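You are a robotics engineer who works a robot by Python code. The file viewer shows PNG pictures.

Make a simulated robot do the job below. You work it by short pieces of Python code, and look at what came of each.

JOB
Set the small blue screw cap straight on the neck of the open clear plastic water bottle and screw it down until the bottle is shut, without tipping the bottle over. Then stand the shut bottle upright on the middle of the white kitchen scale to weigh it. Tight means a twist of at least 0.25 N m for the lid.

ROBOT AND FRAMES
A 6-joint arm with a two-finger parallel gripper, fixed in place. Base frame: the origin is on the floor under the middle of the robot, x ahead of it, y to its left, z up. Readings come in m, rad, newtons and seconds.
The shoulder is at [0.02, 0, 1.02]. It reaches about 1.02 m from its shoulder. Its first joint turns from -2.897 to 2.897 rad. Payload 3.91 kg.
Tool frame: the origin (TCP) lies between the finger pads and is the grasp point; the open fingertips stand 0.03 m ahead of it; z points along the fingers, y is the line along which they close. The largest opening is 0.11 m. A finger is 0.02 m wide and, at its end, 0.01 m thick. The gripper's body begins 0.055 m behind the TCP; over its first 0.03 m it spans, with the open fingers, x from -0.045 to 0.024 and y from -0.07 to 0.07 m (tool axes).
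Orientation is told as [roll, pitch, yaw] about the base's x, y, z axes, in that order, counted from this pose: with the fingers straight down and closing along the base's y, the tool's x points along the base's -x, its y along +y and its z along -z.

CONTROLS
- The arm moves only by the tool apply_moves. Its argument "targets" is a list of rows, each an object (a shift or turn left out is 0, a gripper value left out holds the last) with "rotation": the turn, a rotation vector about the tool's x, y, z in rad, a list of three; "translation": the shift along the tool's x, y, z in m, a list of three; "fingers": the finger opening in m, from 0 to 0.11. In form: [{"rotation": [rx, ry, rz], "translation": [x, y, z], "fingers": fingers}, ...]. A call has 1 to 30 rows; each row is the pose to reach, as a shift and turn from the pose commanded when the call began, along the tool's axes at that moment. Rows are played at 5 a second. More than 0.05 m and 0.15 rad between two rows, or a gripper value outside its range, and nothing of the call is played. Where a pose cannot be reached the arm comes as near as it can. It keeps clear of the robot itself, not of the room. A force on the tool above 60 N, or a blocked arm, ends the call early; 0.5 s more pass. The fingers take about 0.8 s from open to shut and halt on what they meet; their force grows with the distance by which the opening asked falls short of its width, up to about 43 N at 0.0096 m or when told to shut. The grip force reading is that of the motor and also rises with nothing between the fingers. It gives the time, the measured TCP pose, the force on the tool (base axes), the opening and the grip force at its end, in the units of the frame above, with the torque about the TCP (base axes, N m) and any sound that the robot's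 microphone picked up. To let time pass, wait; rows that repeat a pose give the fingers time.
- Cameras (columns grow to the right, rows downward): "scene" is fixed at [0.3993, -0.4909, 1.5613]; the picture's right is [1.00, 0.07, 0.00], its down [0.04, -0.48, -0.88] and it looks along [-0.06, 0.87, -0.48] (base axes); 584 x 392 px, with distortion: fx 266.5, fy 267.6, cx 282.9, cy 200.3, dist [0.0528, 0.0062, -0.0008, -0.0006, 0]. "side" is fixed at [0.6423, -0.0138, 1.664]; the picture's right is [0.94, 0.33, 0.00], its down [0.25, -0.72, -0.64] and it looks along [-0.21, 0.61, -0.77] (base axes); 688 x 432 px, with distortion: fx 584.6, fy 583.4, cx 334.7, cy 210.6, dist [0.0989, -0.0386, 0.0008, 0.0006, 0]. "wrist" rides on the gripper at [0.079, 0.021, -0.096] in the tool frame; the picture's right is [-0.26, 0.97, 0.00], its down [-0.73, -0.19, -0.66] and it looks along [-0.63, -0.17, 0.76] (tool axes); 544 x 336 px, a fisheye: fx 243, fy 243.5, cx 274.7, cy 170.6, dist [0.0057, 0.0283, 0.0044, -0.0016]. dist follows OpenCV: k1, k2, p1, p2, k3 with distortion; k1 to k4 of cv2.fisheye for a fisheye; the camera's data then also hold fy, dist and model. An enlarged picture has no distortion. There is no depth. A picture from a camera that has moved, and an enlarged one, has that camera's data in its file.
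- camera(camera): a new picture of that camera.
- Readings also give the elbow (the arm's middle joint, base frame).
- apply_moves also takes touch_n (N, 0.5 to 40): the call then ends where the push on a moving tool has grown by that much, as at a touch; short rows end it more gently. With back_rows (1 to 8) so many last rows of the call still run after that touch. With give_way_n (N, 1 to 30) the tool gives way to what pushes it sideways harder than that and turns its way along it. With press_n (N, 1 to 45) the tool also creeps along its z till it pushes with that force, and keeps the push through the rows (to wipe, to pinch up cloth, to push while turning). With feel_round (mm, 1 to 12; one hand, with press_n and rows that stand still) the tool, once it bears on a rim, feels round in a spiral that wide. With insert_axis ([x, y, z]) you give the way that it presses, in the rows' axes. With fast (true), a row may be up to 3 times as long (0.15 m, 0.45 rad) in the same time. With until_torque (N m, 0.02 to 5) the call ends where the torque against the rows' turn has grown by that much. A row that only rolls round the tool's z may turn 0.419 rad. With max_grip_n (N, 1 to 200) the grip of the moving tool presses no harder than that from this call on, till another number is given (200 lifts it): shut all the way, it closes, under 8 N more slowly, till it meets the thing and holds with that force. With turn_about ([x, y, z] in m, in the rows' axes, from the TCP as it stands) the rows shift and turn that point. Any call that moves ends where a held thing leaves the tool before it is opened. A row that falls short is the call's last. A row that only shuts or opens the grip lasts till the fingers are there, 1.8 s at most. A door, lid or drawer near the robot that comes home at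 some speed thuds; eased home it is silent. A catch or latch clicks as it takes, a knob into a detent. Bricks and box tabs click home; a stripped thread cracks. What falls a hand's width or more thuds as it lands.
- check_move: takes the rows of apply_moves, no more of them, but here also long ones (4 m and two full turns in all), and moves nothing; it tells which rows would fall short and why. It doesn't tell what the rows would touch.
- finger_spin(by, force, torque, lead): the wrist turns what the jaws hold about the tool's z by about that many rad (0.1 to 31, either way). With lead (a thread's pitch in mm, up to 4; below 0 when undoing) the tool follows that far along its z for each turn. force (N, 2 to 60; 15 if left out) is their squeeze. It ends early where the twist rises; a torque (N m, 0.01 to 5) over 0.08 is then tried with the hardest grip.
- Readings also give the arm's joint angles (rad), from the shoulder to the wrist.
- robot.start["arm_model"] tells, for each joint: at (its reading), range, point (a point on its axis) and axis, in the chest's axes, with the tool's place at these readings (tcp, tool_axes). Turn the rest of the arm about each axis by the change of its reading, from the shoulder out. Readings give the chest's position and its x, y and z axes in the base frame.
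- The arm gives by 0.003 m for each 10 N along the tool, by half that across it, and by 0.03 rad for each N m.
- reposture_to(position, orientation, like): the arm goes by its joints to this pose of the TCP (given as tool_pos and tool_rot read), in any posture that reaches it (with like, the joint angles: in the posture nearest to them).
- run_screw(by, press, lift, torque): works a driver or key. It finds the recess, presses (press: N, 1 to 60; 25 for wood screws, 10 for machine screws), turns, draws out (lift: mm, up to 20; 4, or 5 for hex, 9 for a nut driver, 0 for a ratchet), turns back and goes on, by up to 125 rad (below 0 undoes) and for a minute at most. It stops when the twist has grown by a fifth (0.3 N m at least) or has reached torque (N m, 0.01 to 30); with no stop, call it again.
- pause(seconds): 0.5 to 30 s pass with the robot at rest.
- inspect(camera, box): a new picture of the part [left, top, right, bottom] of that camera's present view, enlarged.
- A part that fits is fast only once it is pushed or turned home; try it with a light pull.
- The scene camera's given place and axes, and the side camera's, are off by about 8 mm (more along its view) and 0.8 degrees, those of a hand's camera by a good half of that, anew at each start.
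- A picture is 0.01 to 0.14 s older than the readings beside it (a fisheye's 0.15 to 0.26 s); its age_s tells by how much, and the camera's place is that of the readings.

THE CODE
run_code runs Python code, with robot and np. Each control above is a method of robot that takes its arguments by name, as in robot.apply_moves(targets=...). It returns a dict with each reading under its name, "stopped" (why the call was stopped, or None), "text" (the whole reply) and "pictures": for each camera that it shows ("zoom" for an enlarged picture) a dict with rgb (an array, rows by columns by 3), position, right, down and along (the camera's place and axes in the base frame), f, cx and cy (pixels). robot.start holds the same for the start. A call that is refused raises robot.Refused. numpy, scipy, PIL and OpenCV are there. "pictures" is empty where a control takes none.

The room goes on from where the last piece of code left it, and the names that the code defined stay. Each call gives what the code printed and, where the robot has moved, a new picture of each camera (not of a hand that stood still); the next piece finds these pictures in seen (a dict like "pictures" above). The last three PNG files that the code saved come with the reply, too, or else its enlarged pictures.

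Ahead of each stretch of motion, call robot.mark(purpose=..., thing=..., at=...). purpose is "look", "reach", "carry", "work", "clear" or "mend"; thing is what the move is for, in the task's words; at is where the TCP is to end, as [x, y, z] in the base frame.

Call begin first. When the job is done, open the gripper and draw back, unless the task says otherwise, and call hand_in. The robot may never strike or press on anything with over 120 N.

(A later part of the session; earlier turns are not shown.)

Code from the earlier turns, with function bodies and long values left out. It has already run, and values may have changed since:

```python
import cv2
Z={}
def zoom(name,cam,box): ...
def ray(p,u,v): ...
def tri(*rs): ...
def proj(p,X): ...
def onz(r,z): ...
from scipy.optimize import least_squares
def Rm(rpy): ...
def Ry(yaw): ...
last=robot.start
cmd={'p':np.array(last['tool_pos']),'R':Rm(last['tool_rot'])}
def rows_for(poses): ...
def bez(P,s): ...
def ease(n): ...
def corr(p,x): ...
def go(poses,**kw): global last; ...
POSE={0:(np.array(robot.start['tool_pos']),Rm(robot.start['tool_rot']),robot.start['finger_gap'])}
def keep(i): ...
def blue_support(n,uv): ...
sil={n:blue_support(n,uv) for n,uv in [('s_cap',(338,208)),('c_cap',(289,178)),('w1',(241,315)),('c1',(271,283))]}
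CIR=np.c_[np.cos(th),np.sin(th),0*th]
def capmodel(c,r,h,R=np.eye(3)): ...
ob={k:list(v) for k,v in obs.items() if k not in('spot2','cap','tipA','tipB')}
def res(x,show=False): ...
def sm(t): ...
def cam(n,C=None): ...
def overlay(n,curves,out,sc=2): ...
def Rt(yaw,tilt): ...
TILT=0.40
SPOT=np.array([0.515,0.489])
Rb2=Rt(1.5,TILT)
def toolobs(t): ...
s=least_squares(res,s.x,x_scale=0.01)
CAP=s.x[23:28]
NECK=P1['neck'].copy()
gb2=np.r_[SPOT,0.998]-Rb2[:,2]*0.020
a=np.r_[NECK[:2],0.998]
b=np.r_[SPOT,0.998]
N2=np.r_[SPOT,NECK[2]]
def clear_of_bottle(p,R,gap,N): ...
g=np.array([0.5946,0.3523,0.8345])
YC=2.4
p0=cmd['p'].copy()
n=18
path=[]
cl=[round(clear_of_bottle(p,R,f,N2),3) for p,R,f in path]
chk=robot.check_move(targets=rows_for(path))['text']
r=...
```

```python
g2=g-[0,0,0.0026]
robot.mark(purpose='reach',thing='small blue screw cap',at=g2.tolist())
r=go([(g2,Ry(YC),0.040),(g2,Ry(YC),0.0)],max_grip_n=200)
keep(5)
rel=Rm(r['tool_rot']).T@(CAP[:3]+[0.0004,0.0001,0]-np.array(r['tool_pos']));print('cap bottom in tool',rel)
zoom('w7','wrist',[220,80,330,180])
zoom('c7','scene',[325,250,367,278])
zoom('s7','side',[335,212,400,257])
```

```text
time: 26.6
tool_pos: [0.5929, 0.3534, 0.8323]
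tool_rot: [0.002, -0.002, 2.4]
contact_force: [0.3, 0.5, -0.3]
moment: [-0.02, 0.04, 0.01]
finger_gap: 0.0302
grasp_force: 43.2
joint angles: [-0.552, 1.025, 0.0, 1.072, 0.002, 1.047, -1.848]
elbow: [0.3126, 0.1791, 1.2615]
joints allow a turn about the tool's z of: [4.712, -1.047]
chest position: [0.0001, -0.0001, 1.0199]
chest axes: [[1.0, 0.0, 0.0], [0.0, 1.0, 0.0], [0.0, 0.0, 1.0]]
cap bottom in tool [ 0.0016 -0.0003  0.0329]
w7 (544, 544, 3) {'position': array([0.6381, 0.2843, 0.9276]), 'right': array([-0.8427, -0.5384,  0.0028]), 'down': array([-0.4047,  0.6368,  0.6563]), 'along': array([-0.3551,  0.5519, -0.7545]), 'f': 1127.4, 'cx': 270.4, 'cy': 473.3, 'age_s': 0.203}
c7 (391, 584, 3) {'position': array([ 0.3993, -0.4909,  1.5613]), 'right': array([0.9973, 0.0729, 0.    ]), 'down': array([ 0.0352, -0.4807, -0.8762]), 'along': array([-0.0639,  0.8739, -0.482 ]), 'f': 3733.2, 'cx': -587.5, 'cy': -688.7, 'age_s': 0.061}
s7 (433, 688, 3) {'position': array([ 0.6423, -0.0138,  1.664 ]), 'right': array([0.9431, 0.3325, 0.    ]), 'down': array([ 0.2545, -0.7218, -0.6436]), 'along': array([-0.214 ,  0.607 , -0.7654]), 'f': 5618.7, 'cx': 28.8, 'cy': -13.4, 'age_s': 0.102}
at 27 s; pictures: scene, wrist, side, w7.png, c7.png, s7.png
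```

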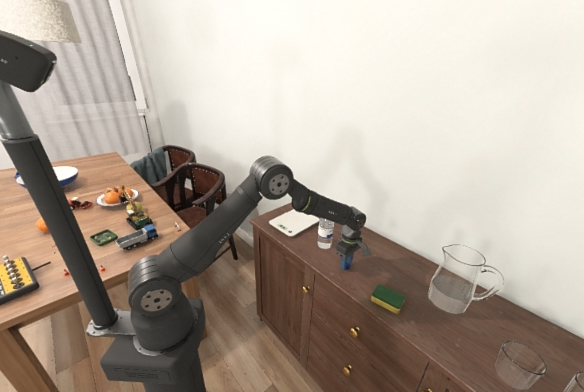

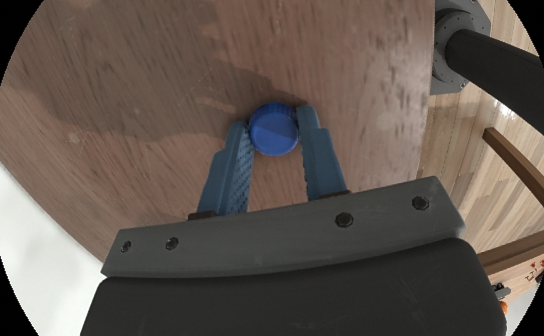

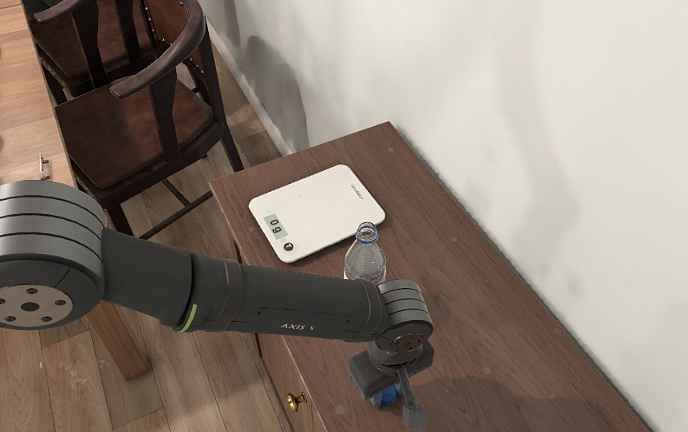

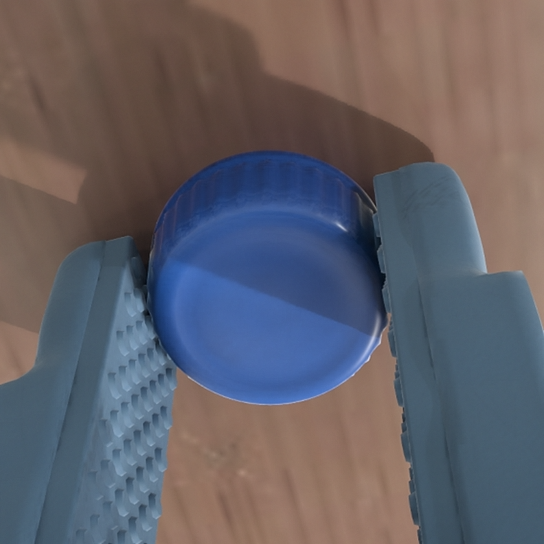

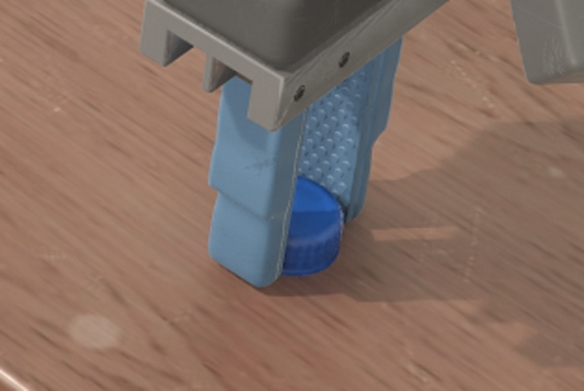

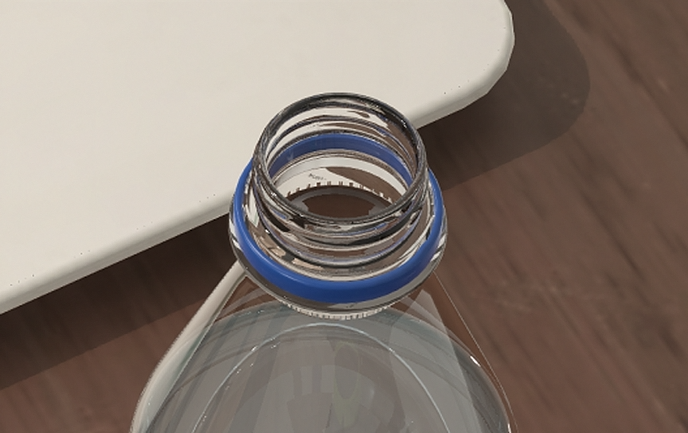

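```python
print(onz(ray(cam('s7'),341,158),NECK[2]),tri(ray(cam('s7'),341,158),ray(cam('w6'),282,412)))
N2=onz(ray(cam('s7'),341,158),NECK[2])
YAW=3.6;CT=np.array([0.001,0,0.0328])
hv=N2+[0,0,0.012]-Ry(YAW)@CT
p0=cmd['p'].copy();n=18
path=[(bez([p0,p0+[0,0,0.20],[p0[0],p0[1],1.11],hv+[0,0,0.04],hv],u),Ry(YC+(YAW-YC)*sm(((i+1)/n-0.08)/0.85)),None) for i,u in enumerate(ease(n))]
cl=[float(round(clear_of_bottle(p,R,.03,N2),3)) for p,R,f in path];print(cl)
chk=robot.check_move(targets=rows_for(path))['text'];print(chk)
if min(cl)>0.009 and 'every row' in chk:
    robot.mark(purpose='carry',thing='small blue screw cap',at=hv.tolist())
    r=go(path);keep(6)
```

```text
[0.5143 0.4898 1.0105] (array([0.5156, 0.4862, 1.0143]), array([0.0006, 0.0006]))
[0.054, 0.054, 0.059, 0.069, 0.069, 0.076, 0.085, 0.084, 0.069, 0.056, 0.045, 0.042, 0.038, 0.032, 0.026, 0.02, 0.016, 0.015]
every row is in reach
time: 30.6
tool_pos: [0.5126, 0.4898, 1.0553]
tool_rot: [-0.004, -0.001, -2.683]
contact_force: [0.3, -0.1, -0.1]
moment: [0.02, 0.01, 0.0]
finger_gap: 0.0302
grasp_force: 42.5
joint angles: [-0.782, 0.859, 0.0, 0.777, 0.002, 1.506, -2.819]
elbow: [0.2336, 0.2097, 1.319]
joints allow a turn about the tool's z of: [5.76, -0.175]
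chest position: [0.0001, -0.0001, 1.0199]
chest axes: [[1.0, 0.0, 0.0], [0.0, 1.0, 0.0], [0.0, 0.0, 1.0]]
at 31 s; pictures: scene, wrist, side
```

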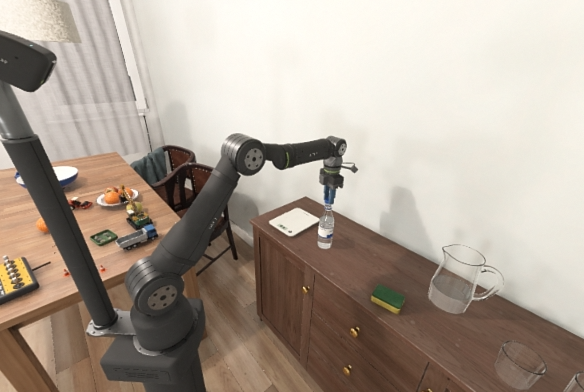

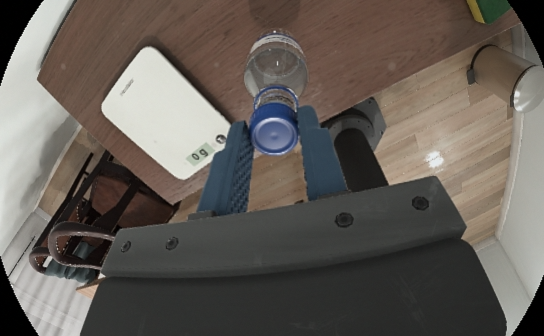

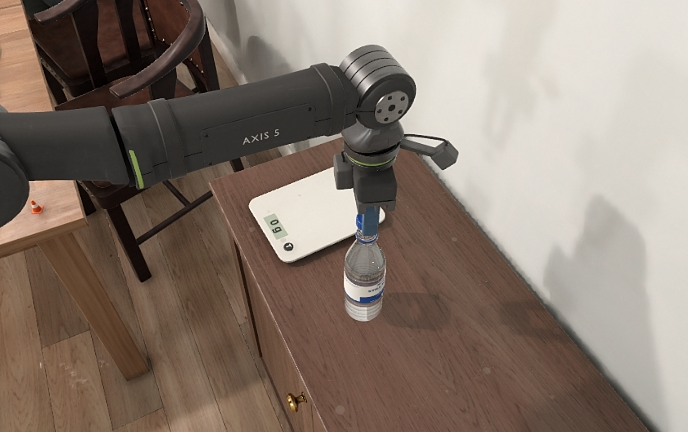

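```python
zoom('w8','wrist',[225,68,325,163])
zoom('c8','scene',[308,187,350,215])
zoom('s8','side',[335,205,400,250])
pp,RR,_=POSE[6]
cb=pp+RR@CT
cv=[(N2+CIR*0.0125,(255,0,0)),(N2+CIR*0.0165-[0,0,0.016],(0,255,0)),(cb+CIR@RR.T*0.0156,(255,255,0)),(cb+CIR@RR.T*0.0152-RR[:,2]*0.012,(0,255,255))]
for i,n in enumerate(['w8','c8','s8']): overlay(n,cv,f'o{i+1}.png')
print(cb,N2)
```

```text
w8 (544, 544, 3) {'position': array([0.5919, 0.5072, 1.152 ]), 'right': array([ 0.1963, -0.9806, -0.0021]), 'down': array([-0.7389, -0.1493,  0.6571]), 'along': array([-0.6447, -0.1274, -0.7538]), 'f': 1227.4, 'cx': 269.9, 'cy': 569.5, 'age_s': 0.2}
c8 (391, 584, 3) {'position': array([ 0.3993, -0.4909,  1.5613]), 'right': array([0.9973, 0.0729, 0.    ]), 'down': array([ 0.0352, -0.4807, -0.8762]), 'along': array([-0.0639,  0.8739, -0.482 ]), 'f': 3719.0, 'cx': -349.9, 'cy': 185.6, 'age_s': 0.058}
s8 (433, 688, 3) {'position': array([ 0.6423, -0.0138,  1.664 ]), 'right': array([0.9431, 0.3325, 0.    ]), 'down': array([ 0.2545, -0.7218, -0.6436]), 'along': array([-0.214 ,  0.607 , -0.7654]), 'f': 5618.7, 'cx': 28.8, 'cy': 53.9, 'age_s': 0.099}
[0.5134 0.4903 1.0225] [0.5143 0.4898 1.0105]
at 31 s; pictures: o1.png, o2.png, o3.png
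```

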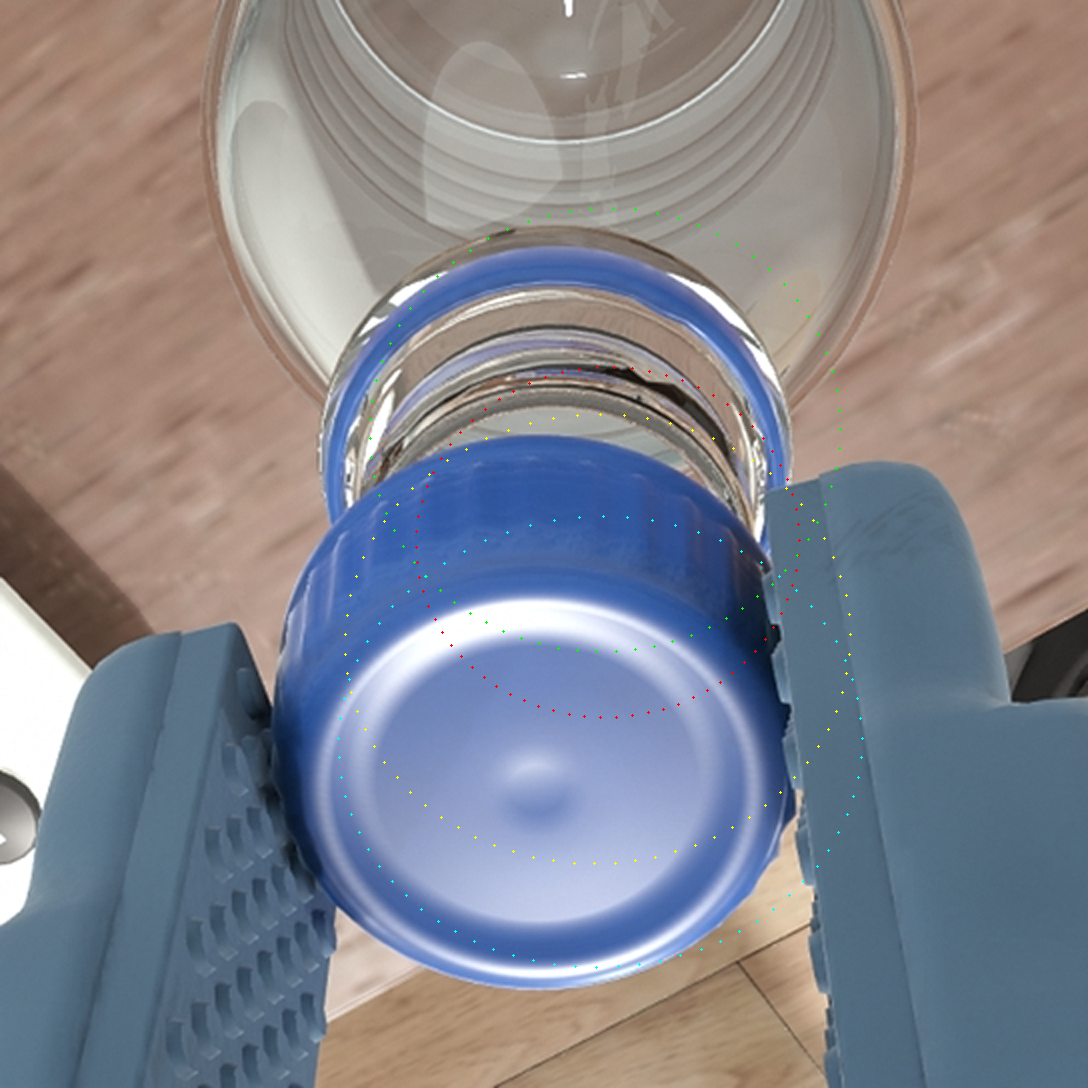

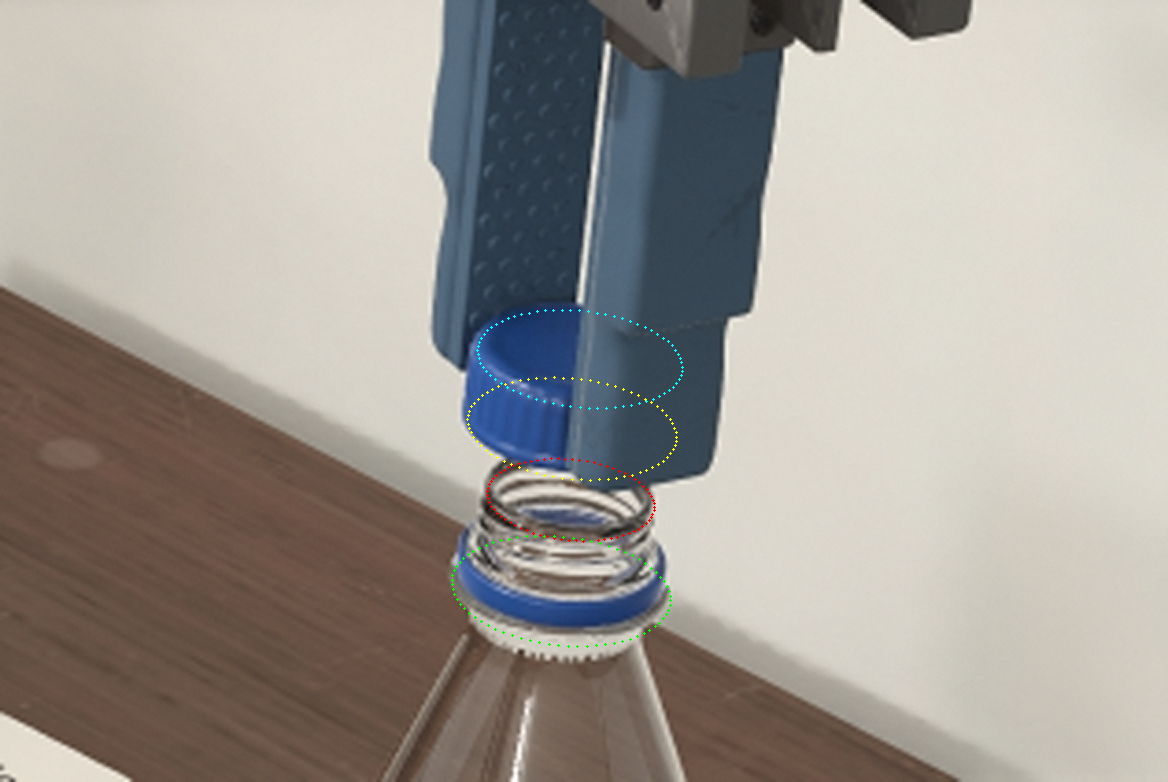

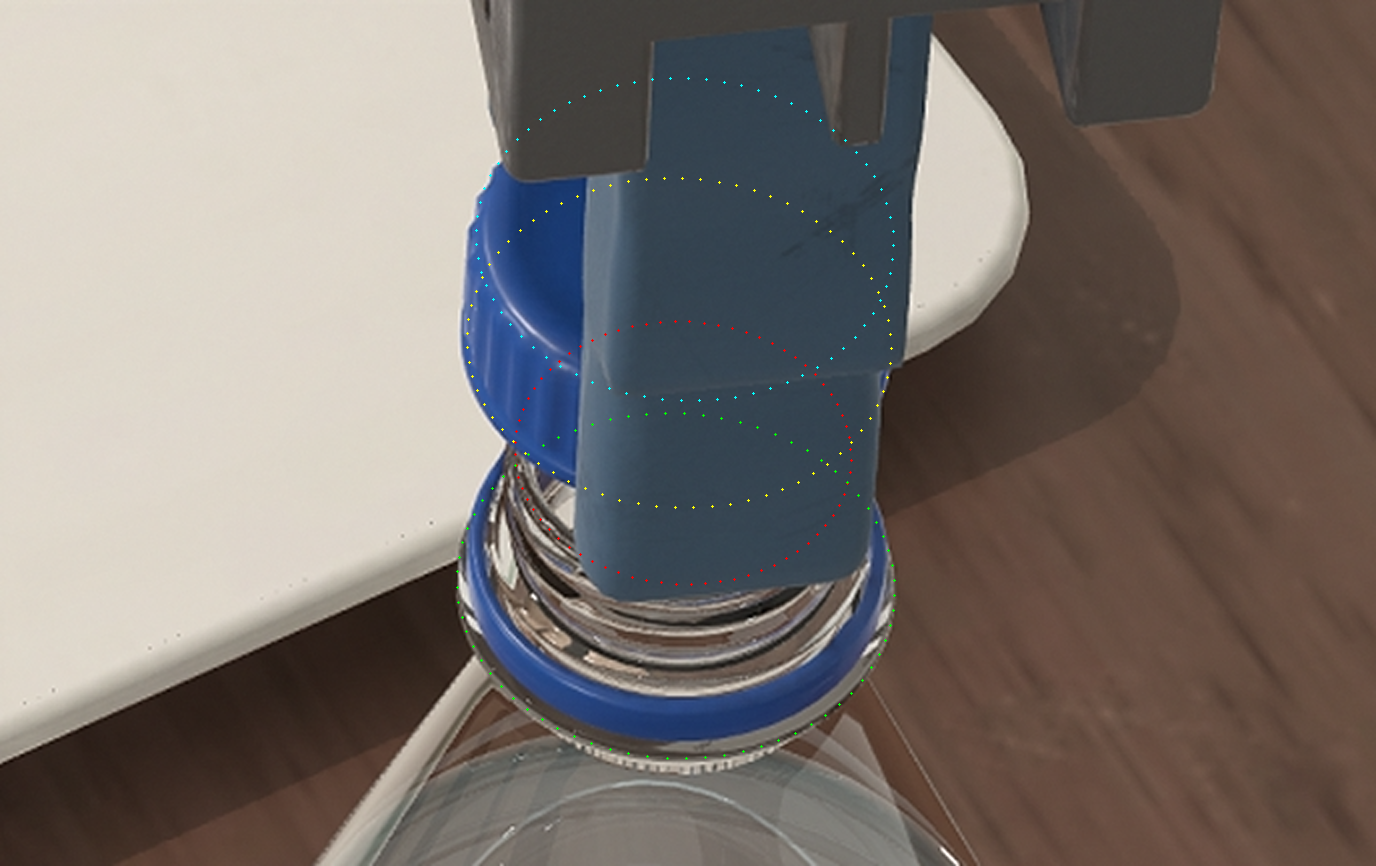

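```python
WP={'w_cap':0,'w_scale':0,'w0raw':0,'w1':1,'w1raw':1,'w2':2,'w3':3,'w3b':3,'w6':4,'w7':5,'w8':6}
for n,i in WP.items():
    p,R,_=POSE[i];print(n,R.T@(Z[n]['position']-p),R.T@Z[n]['along'],R.T@Z[n]['right'])
p,R,_=POSE[1];MNT={k:R.T@(Z['w1'][k]-(p if k=='position' else 0)) for k in('position','right','down','along')}
def fixw(n,i):
    p,R,_=POSE[i];Z[n]=dict(Z[n])
    for k in MNT: Z[n][k]=R@MNT[k]+(p if k=='position' else 0)
for n,i in WP.items(): fixw(n,i)
ob['neck2']=[('s7',341,158),('w6',282,412),('c8',283,246.5)]
free=list(ob)
s=least_squares(res,np.r_[s.x,N2],x_scale=0.01)
C1=s.x[:18].reshape(3,6);T1=s.x[18:23];CAP=s.x[23:28];P1=dict(zip(free,s.x[28:].reshape(-1,3)))
print(C1,s.cost,T1,'cap',CAP,'neck',P1['neck'],P1['neck2'],sep='\n')
# edge points (2x overlay pixels)
E={'capb':{'w8':[(540,434),(440,453),(360,497),(640,452),(720,497),(305,565)],'c8':[(464,410),(480,441),(520,461),(556,467)],'s8':[(461,330),(475,395),(515,445),(572,480)]},
   'rim':{'w8':[(555,382),(470,402),(650,405),(720,465)],'c8':[(482,490),(652,500)]},
   'ring':{'w8':[(555,225),(318,455),(793,455),(400,283),(710,281)],'s8':[(458,580),(895,595),(676,758)],'c8':[(451,568),(670,595)]}}
thf=np.linspace(0,2*np.pi,1440);CF=np.c_[np.cos(thf),np.sin(thf),0*thf]
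def dcirc(n,c,r,pts):
    q=proj(cam(n),c+CF*r).astype(np.float32)
    return [cv2.pointPolygonTest(q,((u+.5)/2-.5,(v+.5)/2-.5),True) for u,v in pts]
def f1(c):
    r=[]
    for n,pts in E['capb'].items(): r+=dcirc(n,c,0.0156,pts)
    return np.r_[r,proj(cam('w8'),c+[0,0,0.0129])[0]-[268.5,393]]
def f2(c):
    r=[]
    for n,pts in E['rim'].items(): r+=dcirc(n,c[:3],0.0125,pts)
    for n,pts in E['ring'].items(): r+=dcirc(n,c[:3]-[0,0,c[3]],0.0166,pts)
    return np.r_[r,proj(cam('s7'),c[:3])[0]-[341,158],proj(cam('c8'),c[:3])[0]-[283,246.5]]
a=least_squares(f1,cb,diff_step=1e-4);b=least_squares(f2,np.r_[N2,.016],diff_step=[1e-4,1e-4,1e-4,3e-3])
print('cap',a.x,a.fun.round(1),'in tool',RR.T@(a.x-pp));print('neck',b.x,b.fun.round(1));print('neck-cap',b.x[:3]-a.x,'cmd',cmd['p'])
```

```text
w_cap [ 0.0806  0.0228 -0.095 ] [-0.6341 -0.1684  0.7547] [-0.2575  0.9663 -0.0008]
w_scale [ 0.0806  0.0228 -0.095 ] [-0.6341 -0.1684  0.7547] [-0.2575  0.9663 -0.0008]
w0raw [ 0.0806  0.0228 -0.095 ] [-0.6341 -0.1684  0.7547] [-0.2575  0.9663 -0.0008]
w1 [ 0.0777  0.0232 -0.0962] [-0.6332 -0.1704  0.755 ] [-0.2595  0.9657  0.0003]
w1raw [ 0.0777  0.0232 -0.0962] [-0.6332 -0.1704  0.755 ] [-0.2595  0.9657  0.0003]
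w2 [ 0.0781  0.0209 -0.0959] [-0.633  -0.1684  0.7555] [-0.2564  0.9665  0.0006]
w3 [ 0.0808  0.0223 -0.0966] [-0.6333 -0.1666  0.7558] [-0.2578  0.9662 -0.0031]
w3b [ 0.0808  0.0223 -0.0966] [-0.6333 -0.1666  0.7558] [-0.2578  0.9662 -0.0031]
w6 [ 0.077   0.0218 -0.0964] [-0.6321 -0.1691  0.7562] [-0.2585  0.966   0.0001]
w7 [ 0.0798  0.0206 -0.0954] [-0.6331 -0.1686  0.7554] [-0.2577  0.9662 -0.0004]
w8 [ 0.0787  0.0191 -0.0969] [-0.6337 -0.1681  0.7551] [-0.2581  0.9662 -0.0015]
[[ 0.0056 -0.     -0.0031  0.0014 -0.0061  0.0069]
 [-0.0046 -0.0041 -0.0114 -0.0024 -0.0013 -0.0148]
 [-0.0008  0.0066 -0.0019  0.0075 -0.0084 -0.0028]]
60.709595351874206
[ 0.0244 -0.0655  0.0252  0.046   0.0011]
cap
[0.5939 0.3518 0.8004 0.0155 0.0129]
neck
[0.7285 0.4299 1.0116]
[0.515  0.4877 1.0127]
cap [0.5132 0.49   1.0235] [ 0.   0.6 -0.9 -0.3 -1.6 -1.8 -0.8  1.1  2.   3.3 -1.1 -1.8 -1.4 -0.6 -0.1 -0. ] in tool [0.0007 0.0002 0.0318]
neck [0.5143 0.4893 1.0112 0.0155] [-0.2  0.6 -0.1 -0.7 -1.6 -0.3  0.7 -1.1  0.9  1.3  2.   2.3 -0.6 -2.4  0.2 -0.5 -1.  -1.2  1.   2. ]
neck-cap [ 0.001  -0.0007 -0.0122] cmd [0.5134 0.4893 1.0553]
at 31 s; pictures: none, as the robot has not moved
```

```python
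N2=b.x[:3].copy();CT=np.array([0.0007,0.0001,0.032])
p0=cmd['p'].copy();xy=p0[:2]+[0.0008,-0.0005]
robot.mark(purpose='carry',thing='small blue screw cap',at=[xy[0],xy[1],1.036])
path=[(np.r_[p0[:2]+(xy-p0[:2])*min(1,(i+1)/2),p0[2]-d],Ry(YAW),None) for i,d in enumerate([.003,.007,.010,.012,.014,.016,.018,.0195,.021,.0225])]
r=go(path,touch_n=4);keep(7)
zoom('w9','wrist',[225,68,325,163])
zoom('c9','scene',[308,187,350,215])
zoom('s9','side',[315,205,415,330])
```

```text
time: 32.9
tool_pos: [0.5148, 0.4902, 1.0381]
tool_rot: [-0.004, -0.001, -2.683]
contact_force: [-0.6, 0.8, 0.0]
moment: [-0.01, 0.02, 0.03]
finger_gap: 0.0302
grasp_force: 42.9
joint angles: [-0.78, 0.867, 0.0, 0.806, 0.002, 1.468, -2.82]
elbow: [0.2348, 0.2121, 1.315]
joints allow a turn about the tool's z of: [5.76, -0.175]
chest position: [0.0001, -0.0001, 1.0199]
chest axes: [[1.0, 0.0, 0.0], [0.0, 1.0, 0.0], [0.0, 0.0, 1.0]]
stopped in row 9: the force on the tool changed by as much as was asked; the commanded pose now lies on the row's line, as far along as the tool got
w9 (544, 544, 3) {'position': array([0.5935, 0.5052, 1.1349]), 'right': array([ 0.1965, -0.9805, -0.0023]), 'down': array([-0.7392, -0.1497,  0.6567]), 'along': array([-0.6441, -0.1273, -0.7542]), 'f': 1227.4, 'cx': 269.9, 'cy': 569.5, 'age_s': 0.232}
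c9 (391, 584, 3) {'position': array([ 0.3993, -0.4909,  1.5613]), 'right': array([0.9973, 0.0729, 0.    ]), 'down': array([ 0.0352, -0.4807, -0.8762]), 'along': array([-0.0639,  0.8739, -0.482 ]), 'f': 3719.0, 'cx': -349.9, 'cy': 185.6, 'age_s': 0.09}
s9 (433, 688, 3) {'position': array([ 0.6423, -0.0138,  1.664 ]), 'right': array([0.9431, 0.3325, 0.    ]), 'down': array([ 0.2545, -0.7218, -0.6436]), 'along': array([-0.214 ,  0.607 , -0.7654]), 'f': 2030.5, 'cx': 238.9, 'cy': 19.4, 'age_s': 0.064}
at 33 s; pictures: scene, wrist, side, w9.png, c9.png, s9.png
```

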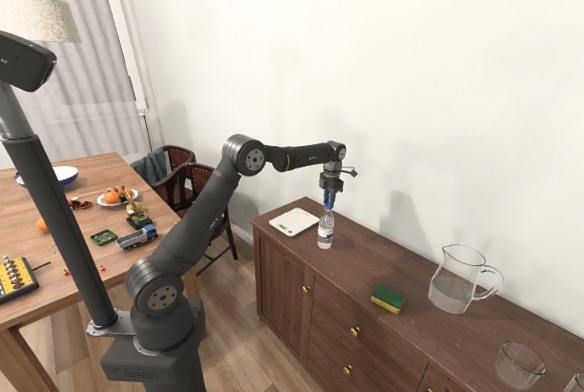

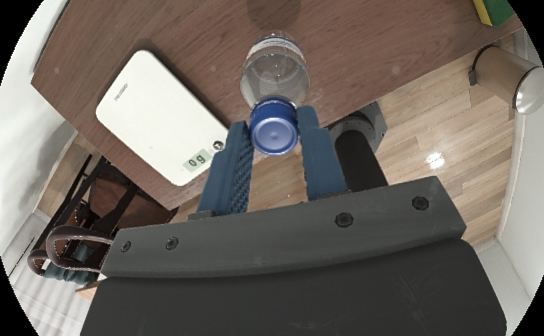

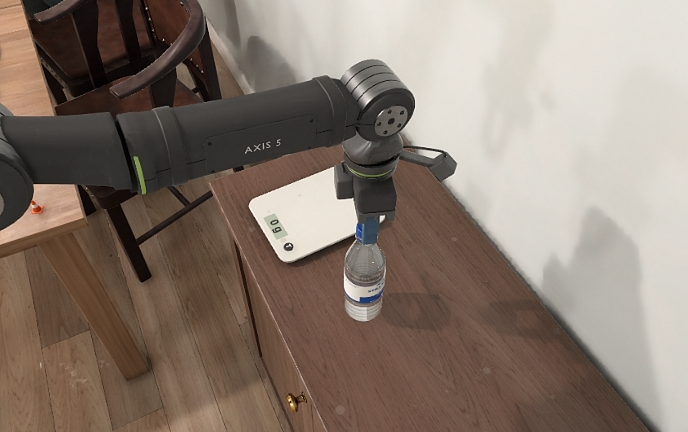

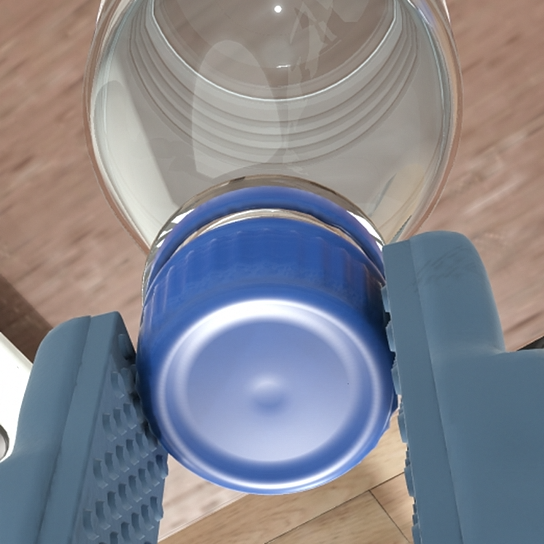

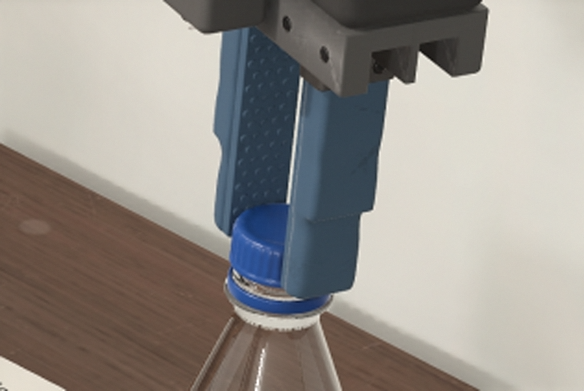

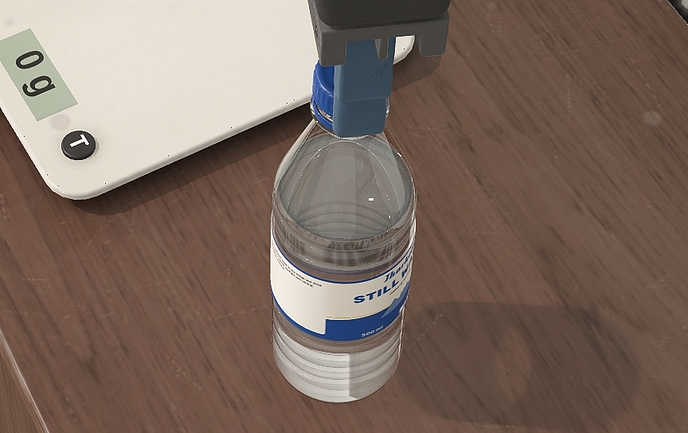

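```python
robot.mark(purpose='work',thing='small blue screw cap',at=[float(xy[0]),float(xy[1]),1.035])
def turn(angles,**kw):
    global last
    rows=[{'rotation':[0,0,float(a)],'translation':[0,0,0]} for a in angles]
    r=robot.apply_moves(targets=rows,turn_about=[0.0007,0.0001,0.0],**kw);last=r
    cmd['p']=np.array(r['tool_pos']);cmd['R']=Rm(r['tool_rot'])
    print(r['text']);return r
try:
    r=turn(np.cumsum([0,0.05,0.12,0.2]+[0.27]*11+[0.2,0.1]),press_n=10,until_torque=0.2)
except robot.Refused as e:
    print('refused',e)
    r=turn(np.cumsum([0,0.06]+[0.145]*24+[0.08]),press_n=10,until_torque=0.2)
keep(8)
zoom('w10','wrist',[225,68,325,163])
zoom('c10','scene',[308,187,350,215])
zoom('s10','side',[315,205,415,330])
```

```text
time: 36.7
tool_pos: [0.5151, 0.49, 1.0361]
tool_rot: [0.004, -0.002, -0.04]
contact_force: [-2.4, -0.2, 8.5]
moment: [-0.05, 0.0, 0.05]
finger_gap: 0.0302
grasp_force: 42.8
joint angles: [-0.778, 0.867, 0.0, 0.812, 0.002, 1.459, 0.819]
elbow: [0.2364, 0.2096, 1.3125]
joints allow a turn about the tool's z of: [2.094, -3.84]
chest position: [-0.0001, -0.0002, 1.0199]
chest axes: [[1.0, 0.0, 0.0002], [0.0, 1.0, 0.0001], [-0.0002, -0.0001, 1.0]]
w10 (544, 544, 3) {'position': array([0.4357, 0.5144, 1.1332]), 'right': array([0.2945, 0.9556, 0.0035]), 'down': array([ 0.7189, -0.2241,  0.6579]), 'along': array([ 0.6295, -0.1912, -0.7531]), 'f': 1227.4, 'cx': 269.9, 'cy': 569.5, 'age_s': 0.23}
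c10 (391, 584, 3) {'position': array([ 0.3993, -0.4909,  1.5613]), 'right': array([0.9973, 0.0729, 0.    ]), 'down': array([ 0.0352, -0.4807, -0.8762]), 'along': array([-0.0639,  0.8739, -0.482 ]), 'f': 3719.0, 'cx': -349.9, 'cy': 185.6, 'age_s': 0.054}
s10 (433, 688, 3) {'position': array([ 0.6423, -0.0138,  1.664 ]), 'right': array([0.9431, 0.3325, 0.    ]), 'down': array([ 0.2545, -0.7218, -0.6436]), 'along': array([-0.214 ,  0.607 , -0.7654]), 'f': 2030.5, 'cx': 238.9, 'cy': 19.4, 'age_s': 0.095}
at 37 s; pictures: scene, wrist, side, w10.png, c10.png, s10.png
```

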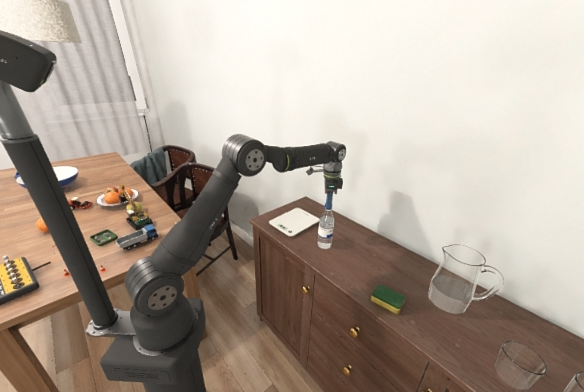

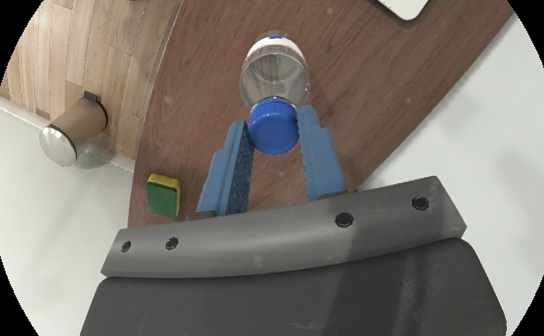

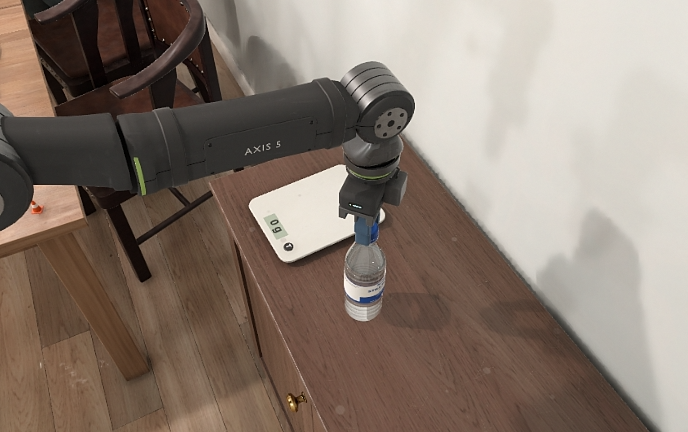

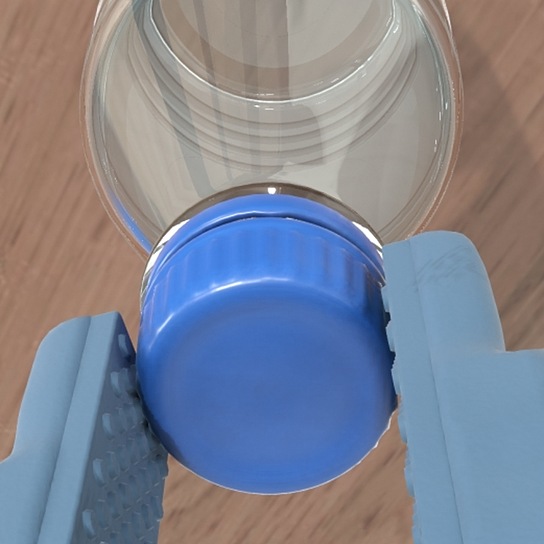

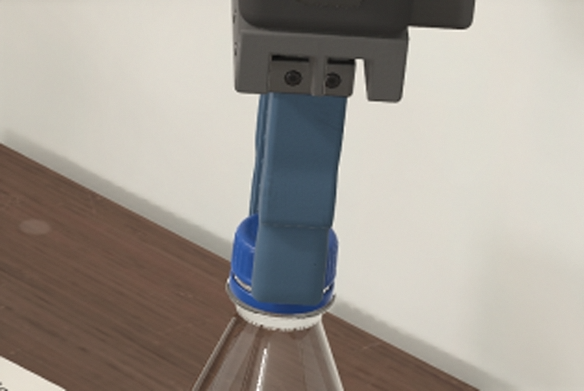

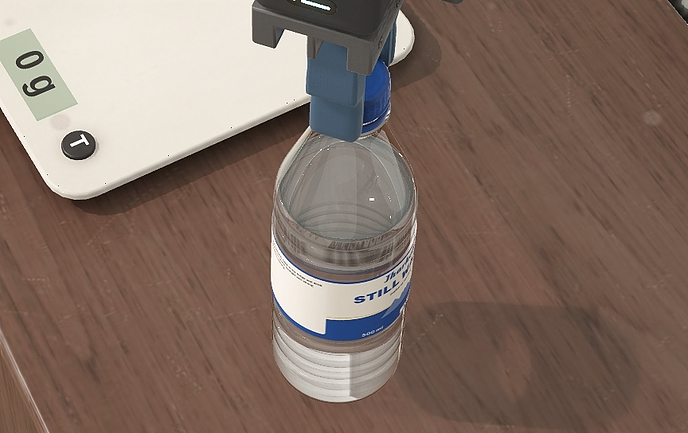

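```python
r=turn(np.cumsum([0.02,0.05]+[0.08]*24+[0.05]),press_n=25,until_torque=0.35)
keep(9)
zoom('w11','wrist',[225,68,325,163])
zoom('c11','scene',[308,187,350,215])
zoom('s11','side',[315,205,415,330])
```

```text
time: 44.9
tool_pos: [0.5157, 0.4895, 1.0347]
tool_rot: [-0.002, 0.005, -2.069]
contact_force: [0.8, -1.4, 25.1]
moment: [-0.09, 0.02, 0.25]
finger_gap: 0.0302
grasp_force: 42.7
joint angles: [-0.778, 0.867, 0.0, 0.813, 0.003, 1.456, 2.847]
elbow: [0.2344, 0.211, 1.3129]
joints allow a turn about the tool's z of: [0.0, -5.76]
chest position: [-0.0003, -0.0005, 1.0199]
chest axes: [[1.0, 0.0, 0.0004], [0.0, 1.0, 0.0004], [-0.0004, -0.0004, 1.0]]
w11 (544, 544, 3) {'position': array([0.5695, 0.5485, 1.1336]), 'right': array([ 0.7262, -0.6874, -0.001 ]), 'down': array([-0.5214, -0.5517,  0.6511]), 'along': array([-0.4481, -0.4723, -0.7591]), 'f': 1227.4, 'cx': 269.9, 'cy': 569.5, 'age_s': 0.206}
c11 (391, 584, 3) {'position': array([ 0.3993, -0.4909,  1.5613]), 'right': array([0.9973, 0.0729, 0.    ]), 'down': array([ 0.0352, -0.4807, -0.8762]), 'along': array([-0.0639,  0.8739, -0.482 ]), 'f': 3719.0, 'cx': -349.9, 'cy': 185.6, 'age_s': 0.098}
s11 (433, 688, 3) {'position': array([ 0.6423, -0.0138,  1.664 ]), 'right': array([0.9431, 0.3325, 0.    ]), 'down': array([ 0.2545, -0.7218, -0.6436]), 'along': array([-0.214 ,  0.607 , -0.7654]), 'f': 2030.5, 'cx': 238.9, 'cy': 19.4, 'age_s': 0.072}
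at 45 s; pictures: scene, wrist, side, w11.png, c11.png, s11.png
```

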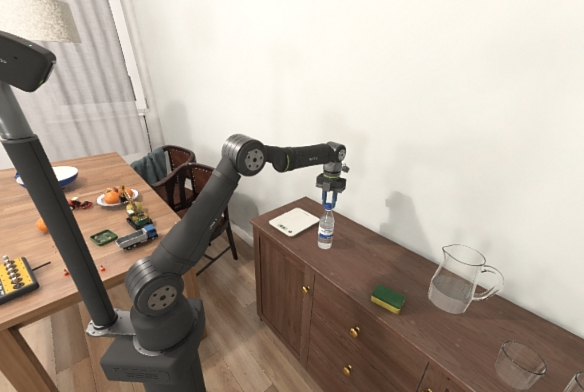

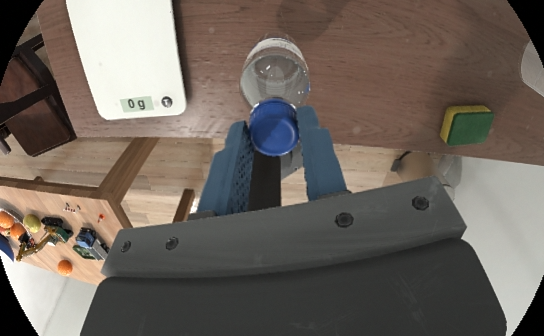

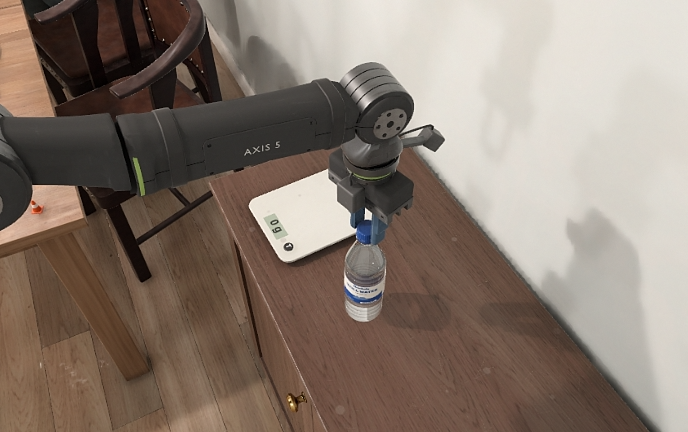

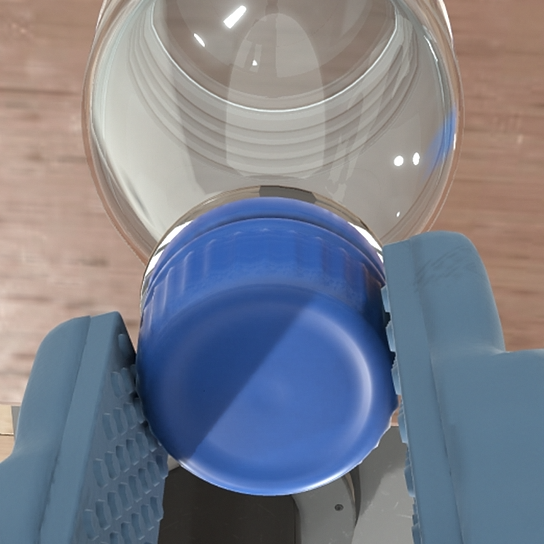

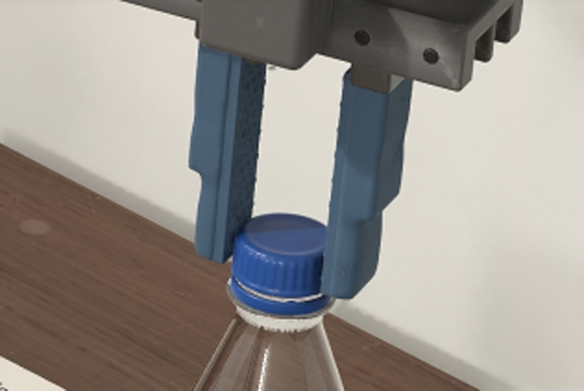

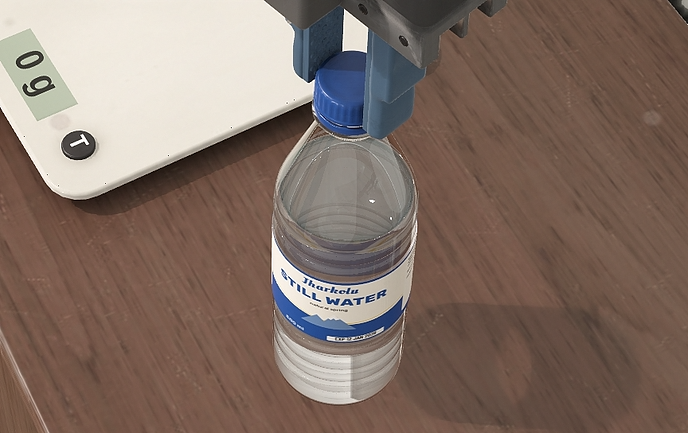

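```python
def oncyl(n,u,v,c,rad=0.0325):
    o,d=ray(cam(n),u,v);e=o[:2]-c[:2];A=d[:2]@d[:2];B=e@d[:2];t=(-B-np.sqrt(B*B-A*(e@e-rad*rad)))/A;X=o+t*d
    return np.arctan2(X[1]-c[1],X[0]-c[0]),X[2]
print(oncyl('s10',372,333,N2),oncyl('s11',295,325,N2))
robot.mark(purpose='work',thing='small blue screw cap',at=[0.515,0.4892,1.035])
still={'rotation':[0,0,0],'translation':[0,0,0]}
r=robot.apply_moves(targets=[still]*4,press_n=1.5);last=r;print(r['text'])
if r['contact_force'][2]<5 and r['stopped'] is None:
    rows=[dict(still,fingers=0.042)]+[{'rotation':[0,0,-1.3*float(u)],'translation':[0,0,0]} for u in ease(7)]
    r=robot.apply_moves(targets=rows,turn_about=[0.0007,0.0001,0.0]);last=r;print(r['text'])
keep(10)
zoom('w12','wrist',[225,68,325,163])
zoom('c12','scene',[308,187,350,215])
zoom('s12','side',[315,205,415,330])
```

```text
(np.float64(-0.8109516158364157), np.float64(0.862818665895718)) (np.float64(-1.9683903174500041), np.float64(0.8610406248264462))
time: 45.8
tool_pos: [0.5158, 0.4895, 1.0348]
tool_rot: [0.004, 0.002, -2.077]
contact_force: [0.9, 0.2, 2.6]
mean force: [0.03, 0.08, 7.42]
moment: [-0.04, -0.29, -0.02]
finger_gap: 0.0302
grasp_force: 43.3
joint angles: [-0.778, 0.867, 0.0, 0.813, -0.002, 1.459, 2.857]
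elbow: [0.2336, 0.2129, 1.317]
joints allow a turn about the tool's z of: [0.0, -5.76]
chest position: [0.0001, -0.0001, 1.0199]
chest axes: [[1.0, 0.0, 0.0], [0.0, 1.0, 0.0], [0.0, 0.0, 1.0]]
time: 48.1
tool_pos: [0.5147, 0.4897, 1.0349]
tool_rot: [-0.005, -0.001, -0.778]
contact_force: [-0.2, 1.1, -0.2]
moment: [-0.01, 0.01, -0.04]
finger_gap: 0.0423
grasp_force: 0.0
joint angles: [-0.78, 0.873, 0.0, 0.806, 0.0, 1.464, 1.557]
elbow: [0.2329, 0.2122, 1.3123]
joints allow a turn about the tool's z of: [1.396, -4.538]
chest position: [0.0001, -0.0001, 1.0199]
chest axes: [[1.0, 0.0, 0.0], [0.0, 1.0, 0.0], [0.0, 0.0, 1.0]]
w12 (544, 544, 3) {'position': array([0.4732, 0.5614, 1.1307]), 'right': array([ 0.8615,  0.5078, -0.0018]), 'down': array([ 0.3845, -0.65  ,  0.6555]), 'along': array([ 0.3316, -0.5653, -0.7552]), 'f': 1227.4, 'cx': 269.9, 'cy': 569.5, 'age_s': 0.207}
c12 (391, 584, 3) {'position': array([ 0.3993, -0.4909,  1.5613]), 'right': array([0.9973, 0.0729, 0.    ]), 'down': array([ 0.0352, -0.4807, -0.8762]), 'along': array([-0.0639,  0.8739, -0.482 ]), 'f': 3719.0, 'cx': -349.9, 'cy': 185.6, 'age_s': 0.065}
s12 (433, 688, 3) {'position': array([ 0.6423, -0.0138,  1.664 ]), 'right': array([0.9431, 0.3325, 0.    ]), 'down': array([ 0.2545, -0.7218, -0.6436]), 'along': array([-0.214 ,  0.607 , -0.7654]), 'f': 2030.5, 'cx': 238.9, 'cy': 19.4, 'age_s': 0.106}
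at 48 s; pictures: scene, wrist, side, w12.png, c12.png, s12.png
```

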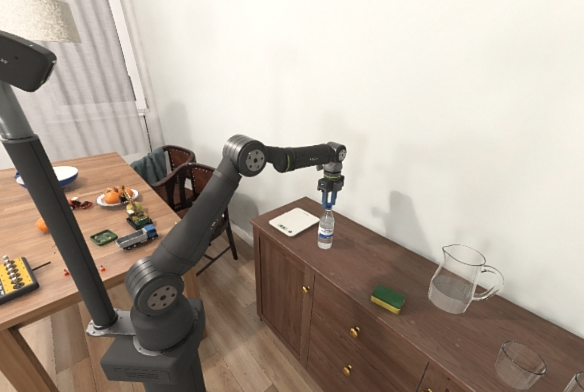

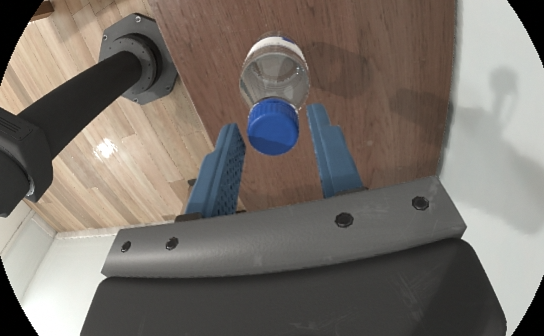

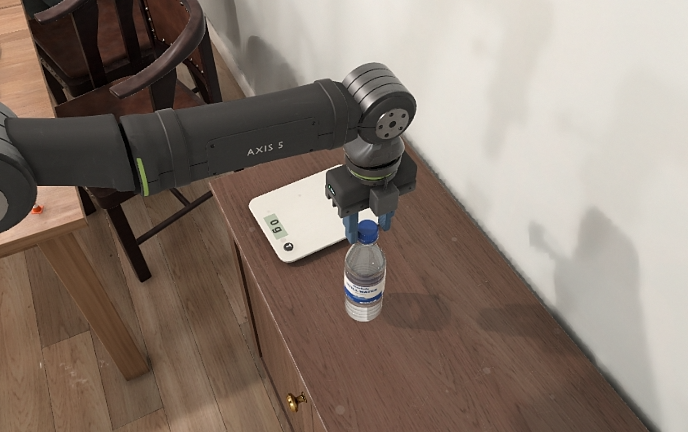

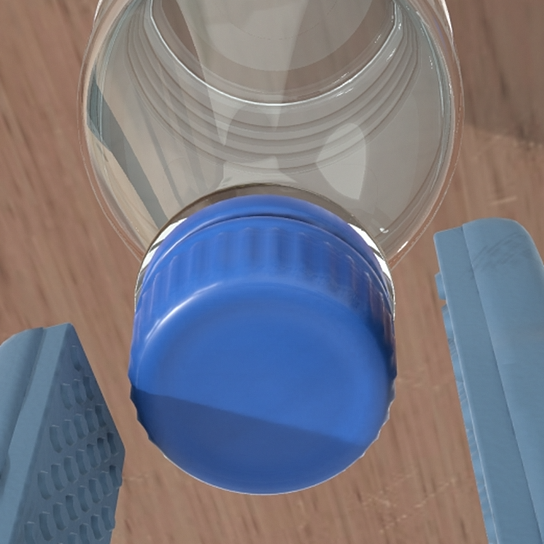

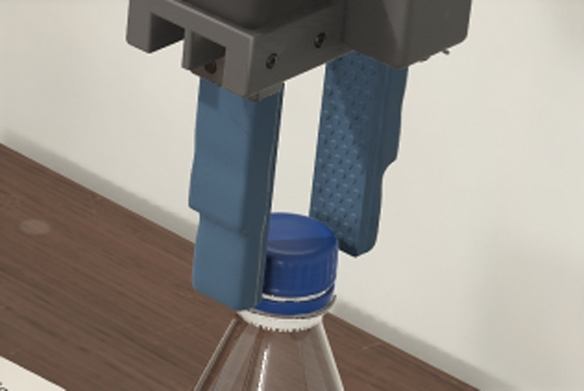

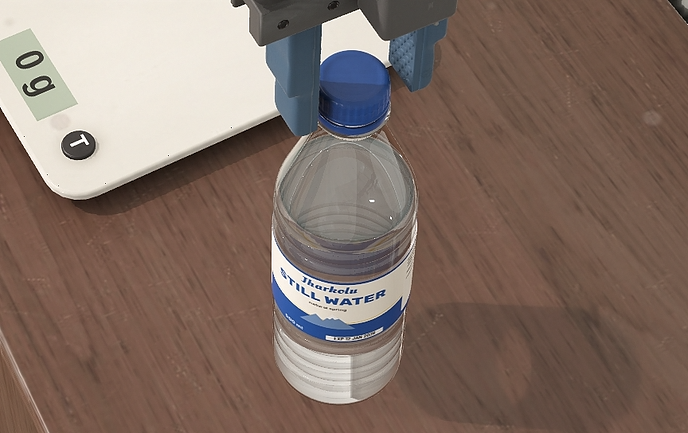

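```python
r=robot.apply_moves(targets=[{'translation':[0.0002,-0.0005,0],'fingers':0.036},{'translation':[0.0002,-0.0005,0],'fingers':0.0}]);last=r;print(r['text'])
r=turn(np.cumsum([0,0,0,0.02]+[0.04]*13),press_n=42,until_torque=0.38)
keep(11)
zoom('w13','wrist',[225,68,325,163])
zoom('c13','scene',[308,187,350,215])
zoom('s13','side',[315,205,415,330])
```

```text
time: 49.3
tool_pos: [0.5148, 0.4896, 1.0349]
tool_rot: [-0.006, -0.001, -0.778]
contact_force: [0.3, -0.1, 0.3]
moment: [0.02, -0.02, -0.01]
finger_gap: 0.0302
grasp_force: 43.1
joint angles: [-0.778, 0.873, 0.0, 0.806, 0.0, 1.464, 1.557]
elbow: [0.2329, 0.2122, 1.3123]
joints allow a turn about the tool's z of: [1.396, -4.538]
chest position: [0.0001, -0.0001, 1.0199]
chest axes: [[1.0, 0.0, 0.0], [0.0, 1.0, 0.0], [0.0, 0.0, 1.0]]
time: 52.1
tool_pos: [0.5158, 0.4895, 1.0342]
tool_rot: [0.012, 0.0, -0.897]
contact_force: [0.5, -0.3, 2.2]
moment: [0.0, -0.06, -0.07]
finger_gap: 0.0302
grasp_force: 42.5
joint angles: [-0.778, 0.869, 0.0, 0.817, -0.002, 1.447, 1.676]
elbow: [0.2336, 0.2102, 1.3158]
joints allow a turn about the tool's z of: [1.222, -4.538]
chest position: [0.0001, -0.0001, 1.0199]
chest axes: [[1.0, 0.0, 0.0], [0.0, 1.0, 0.0], [0.0, 0.0, 1.0]]
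stopped in row 8: the torque grew by the amount asked; the commanded pose is now the measured one
w13 (544, 544, 3) {'position': array([0.4808, 0.5657, 1.1306]), 'right': array([0.9153, 0.4024, 0.0104]), 'down': array([ 0.2981, -0.695 ,  0.6543]), 'along': array([ 0.2705, -0.5958, -0.7562]), 'f': 1227.4, 'cx': 269.9, 'cy': 569.5, 'age_s': 0.211}
c13 (391, 584, 3) {'position': array([ 0.3993, -0.4909,  1.5613]), 'right': array([0.9973, 0.0729, 0.    ]), 'down': array([ 0.0352, -0.4807, -0.8762]), 'along': array([-0.0639,  0.8739, -0.482 ]), 'f': 3719.0, 'cx': -349.9, 'cy': 185.6, 'age_s': 0.102}
s13 (433, 688, 3) {'position': array([ 0.6423, -0.0138,  1.664 ]), 'right': array([0.9431, 0.3325, 0.    ]), 'down': array([ 0.2545, -0.7218, -0.6436]), 'along': array([-0.214 ,  0.607 , -0.7654]), 'f': 2030.5, 'cx': 238.9, 'cy': 19.4, 'age_s': 0.076}
at 52 s; pictures: scene, wrist, side, w13.png, c13.png, s13.png
```

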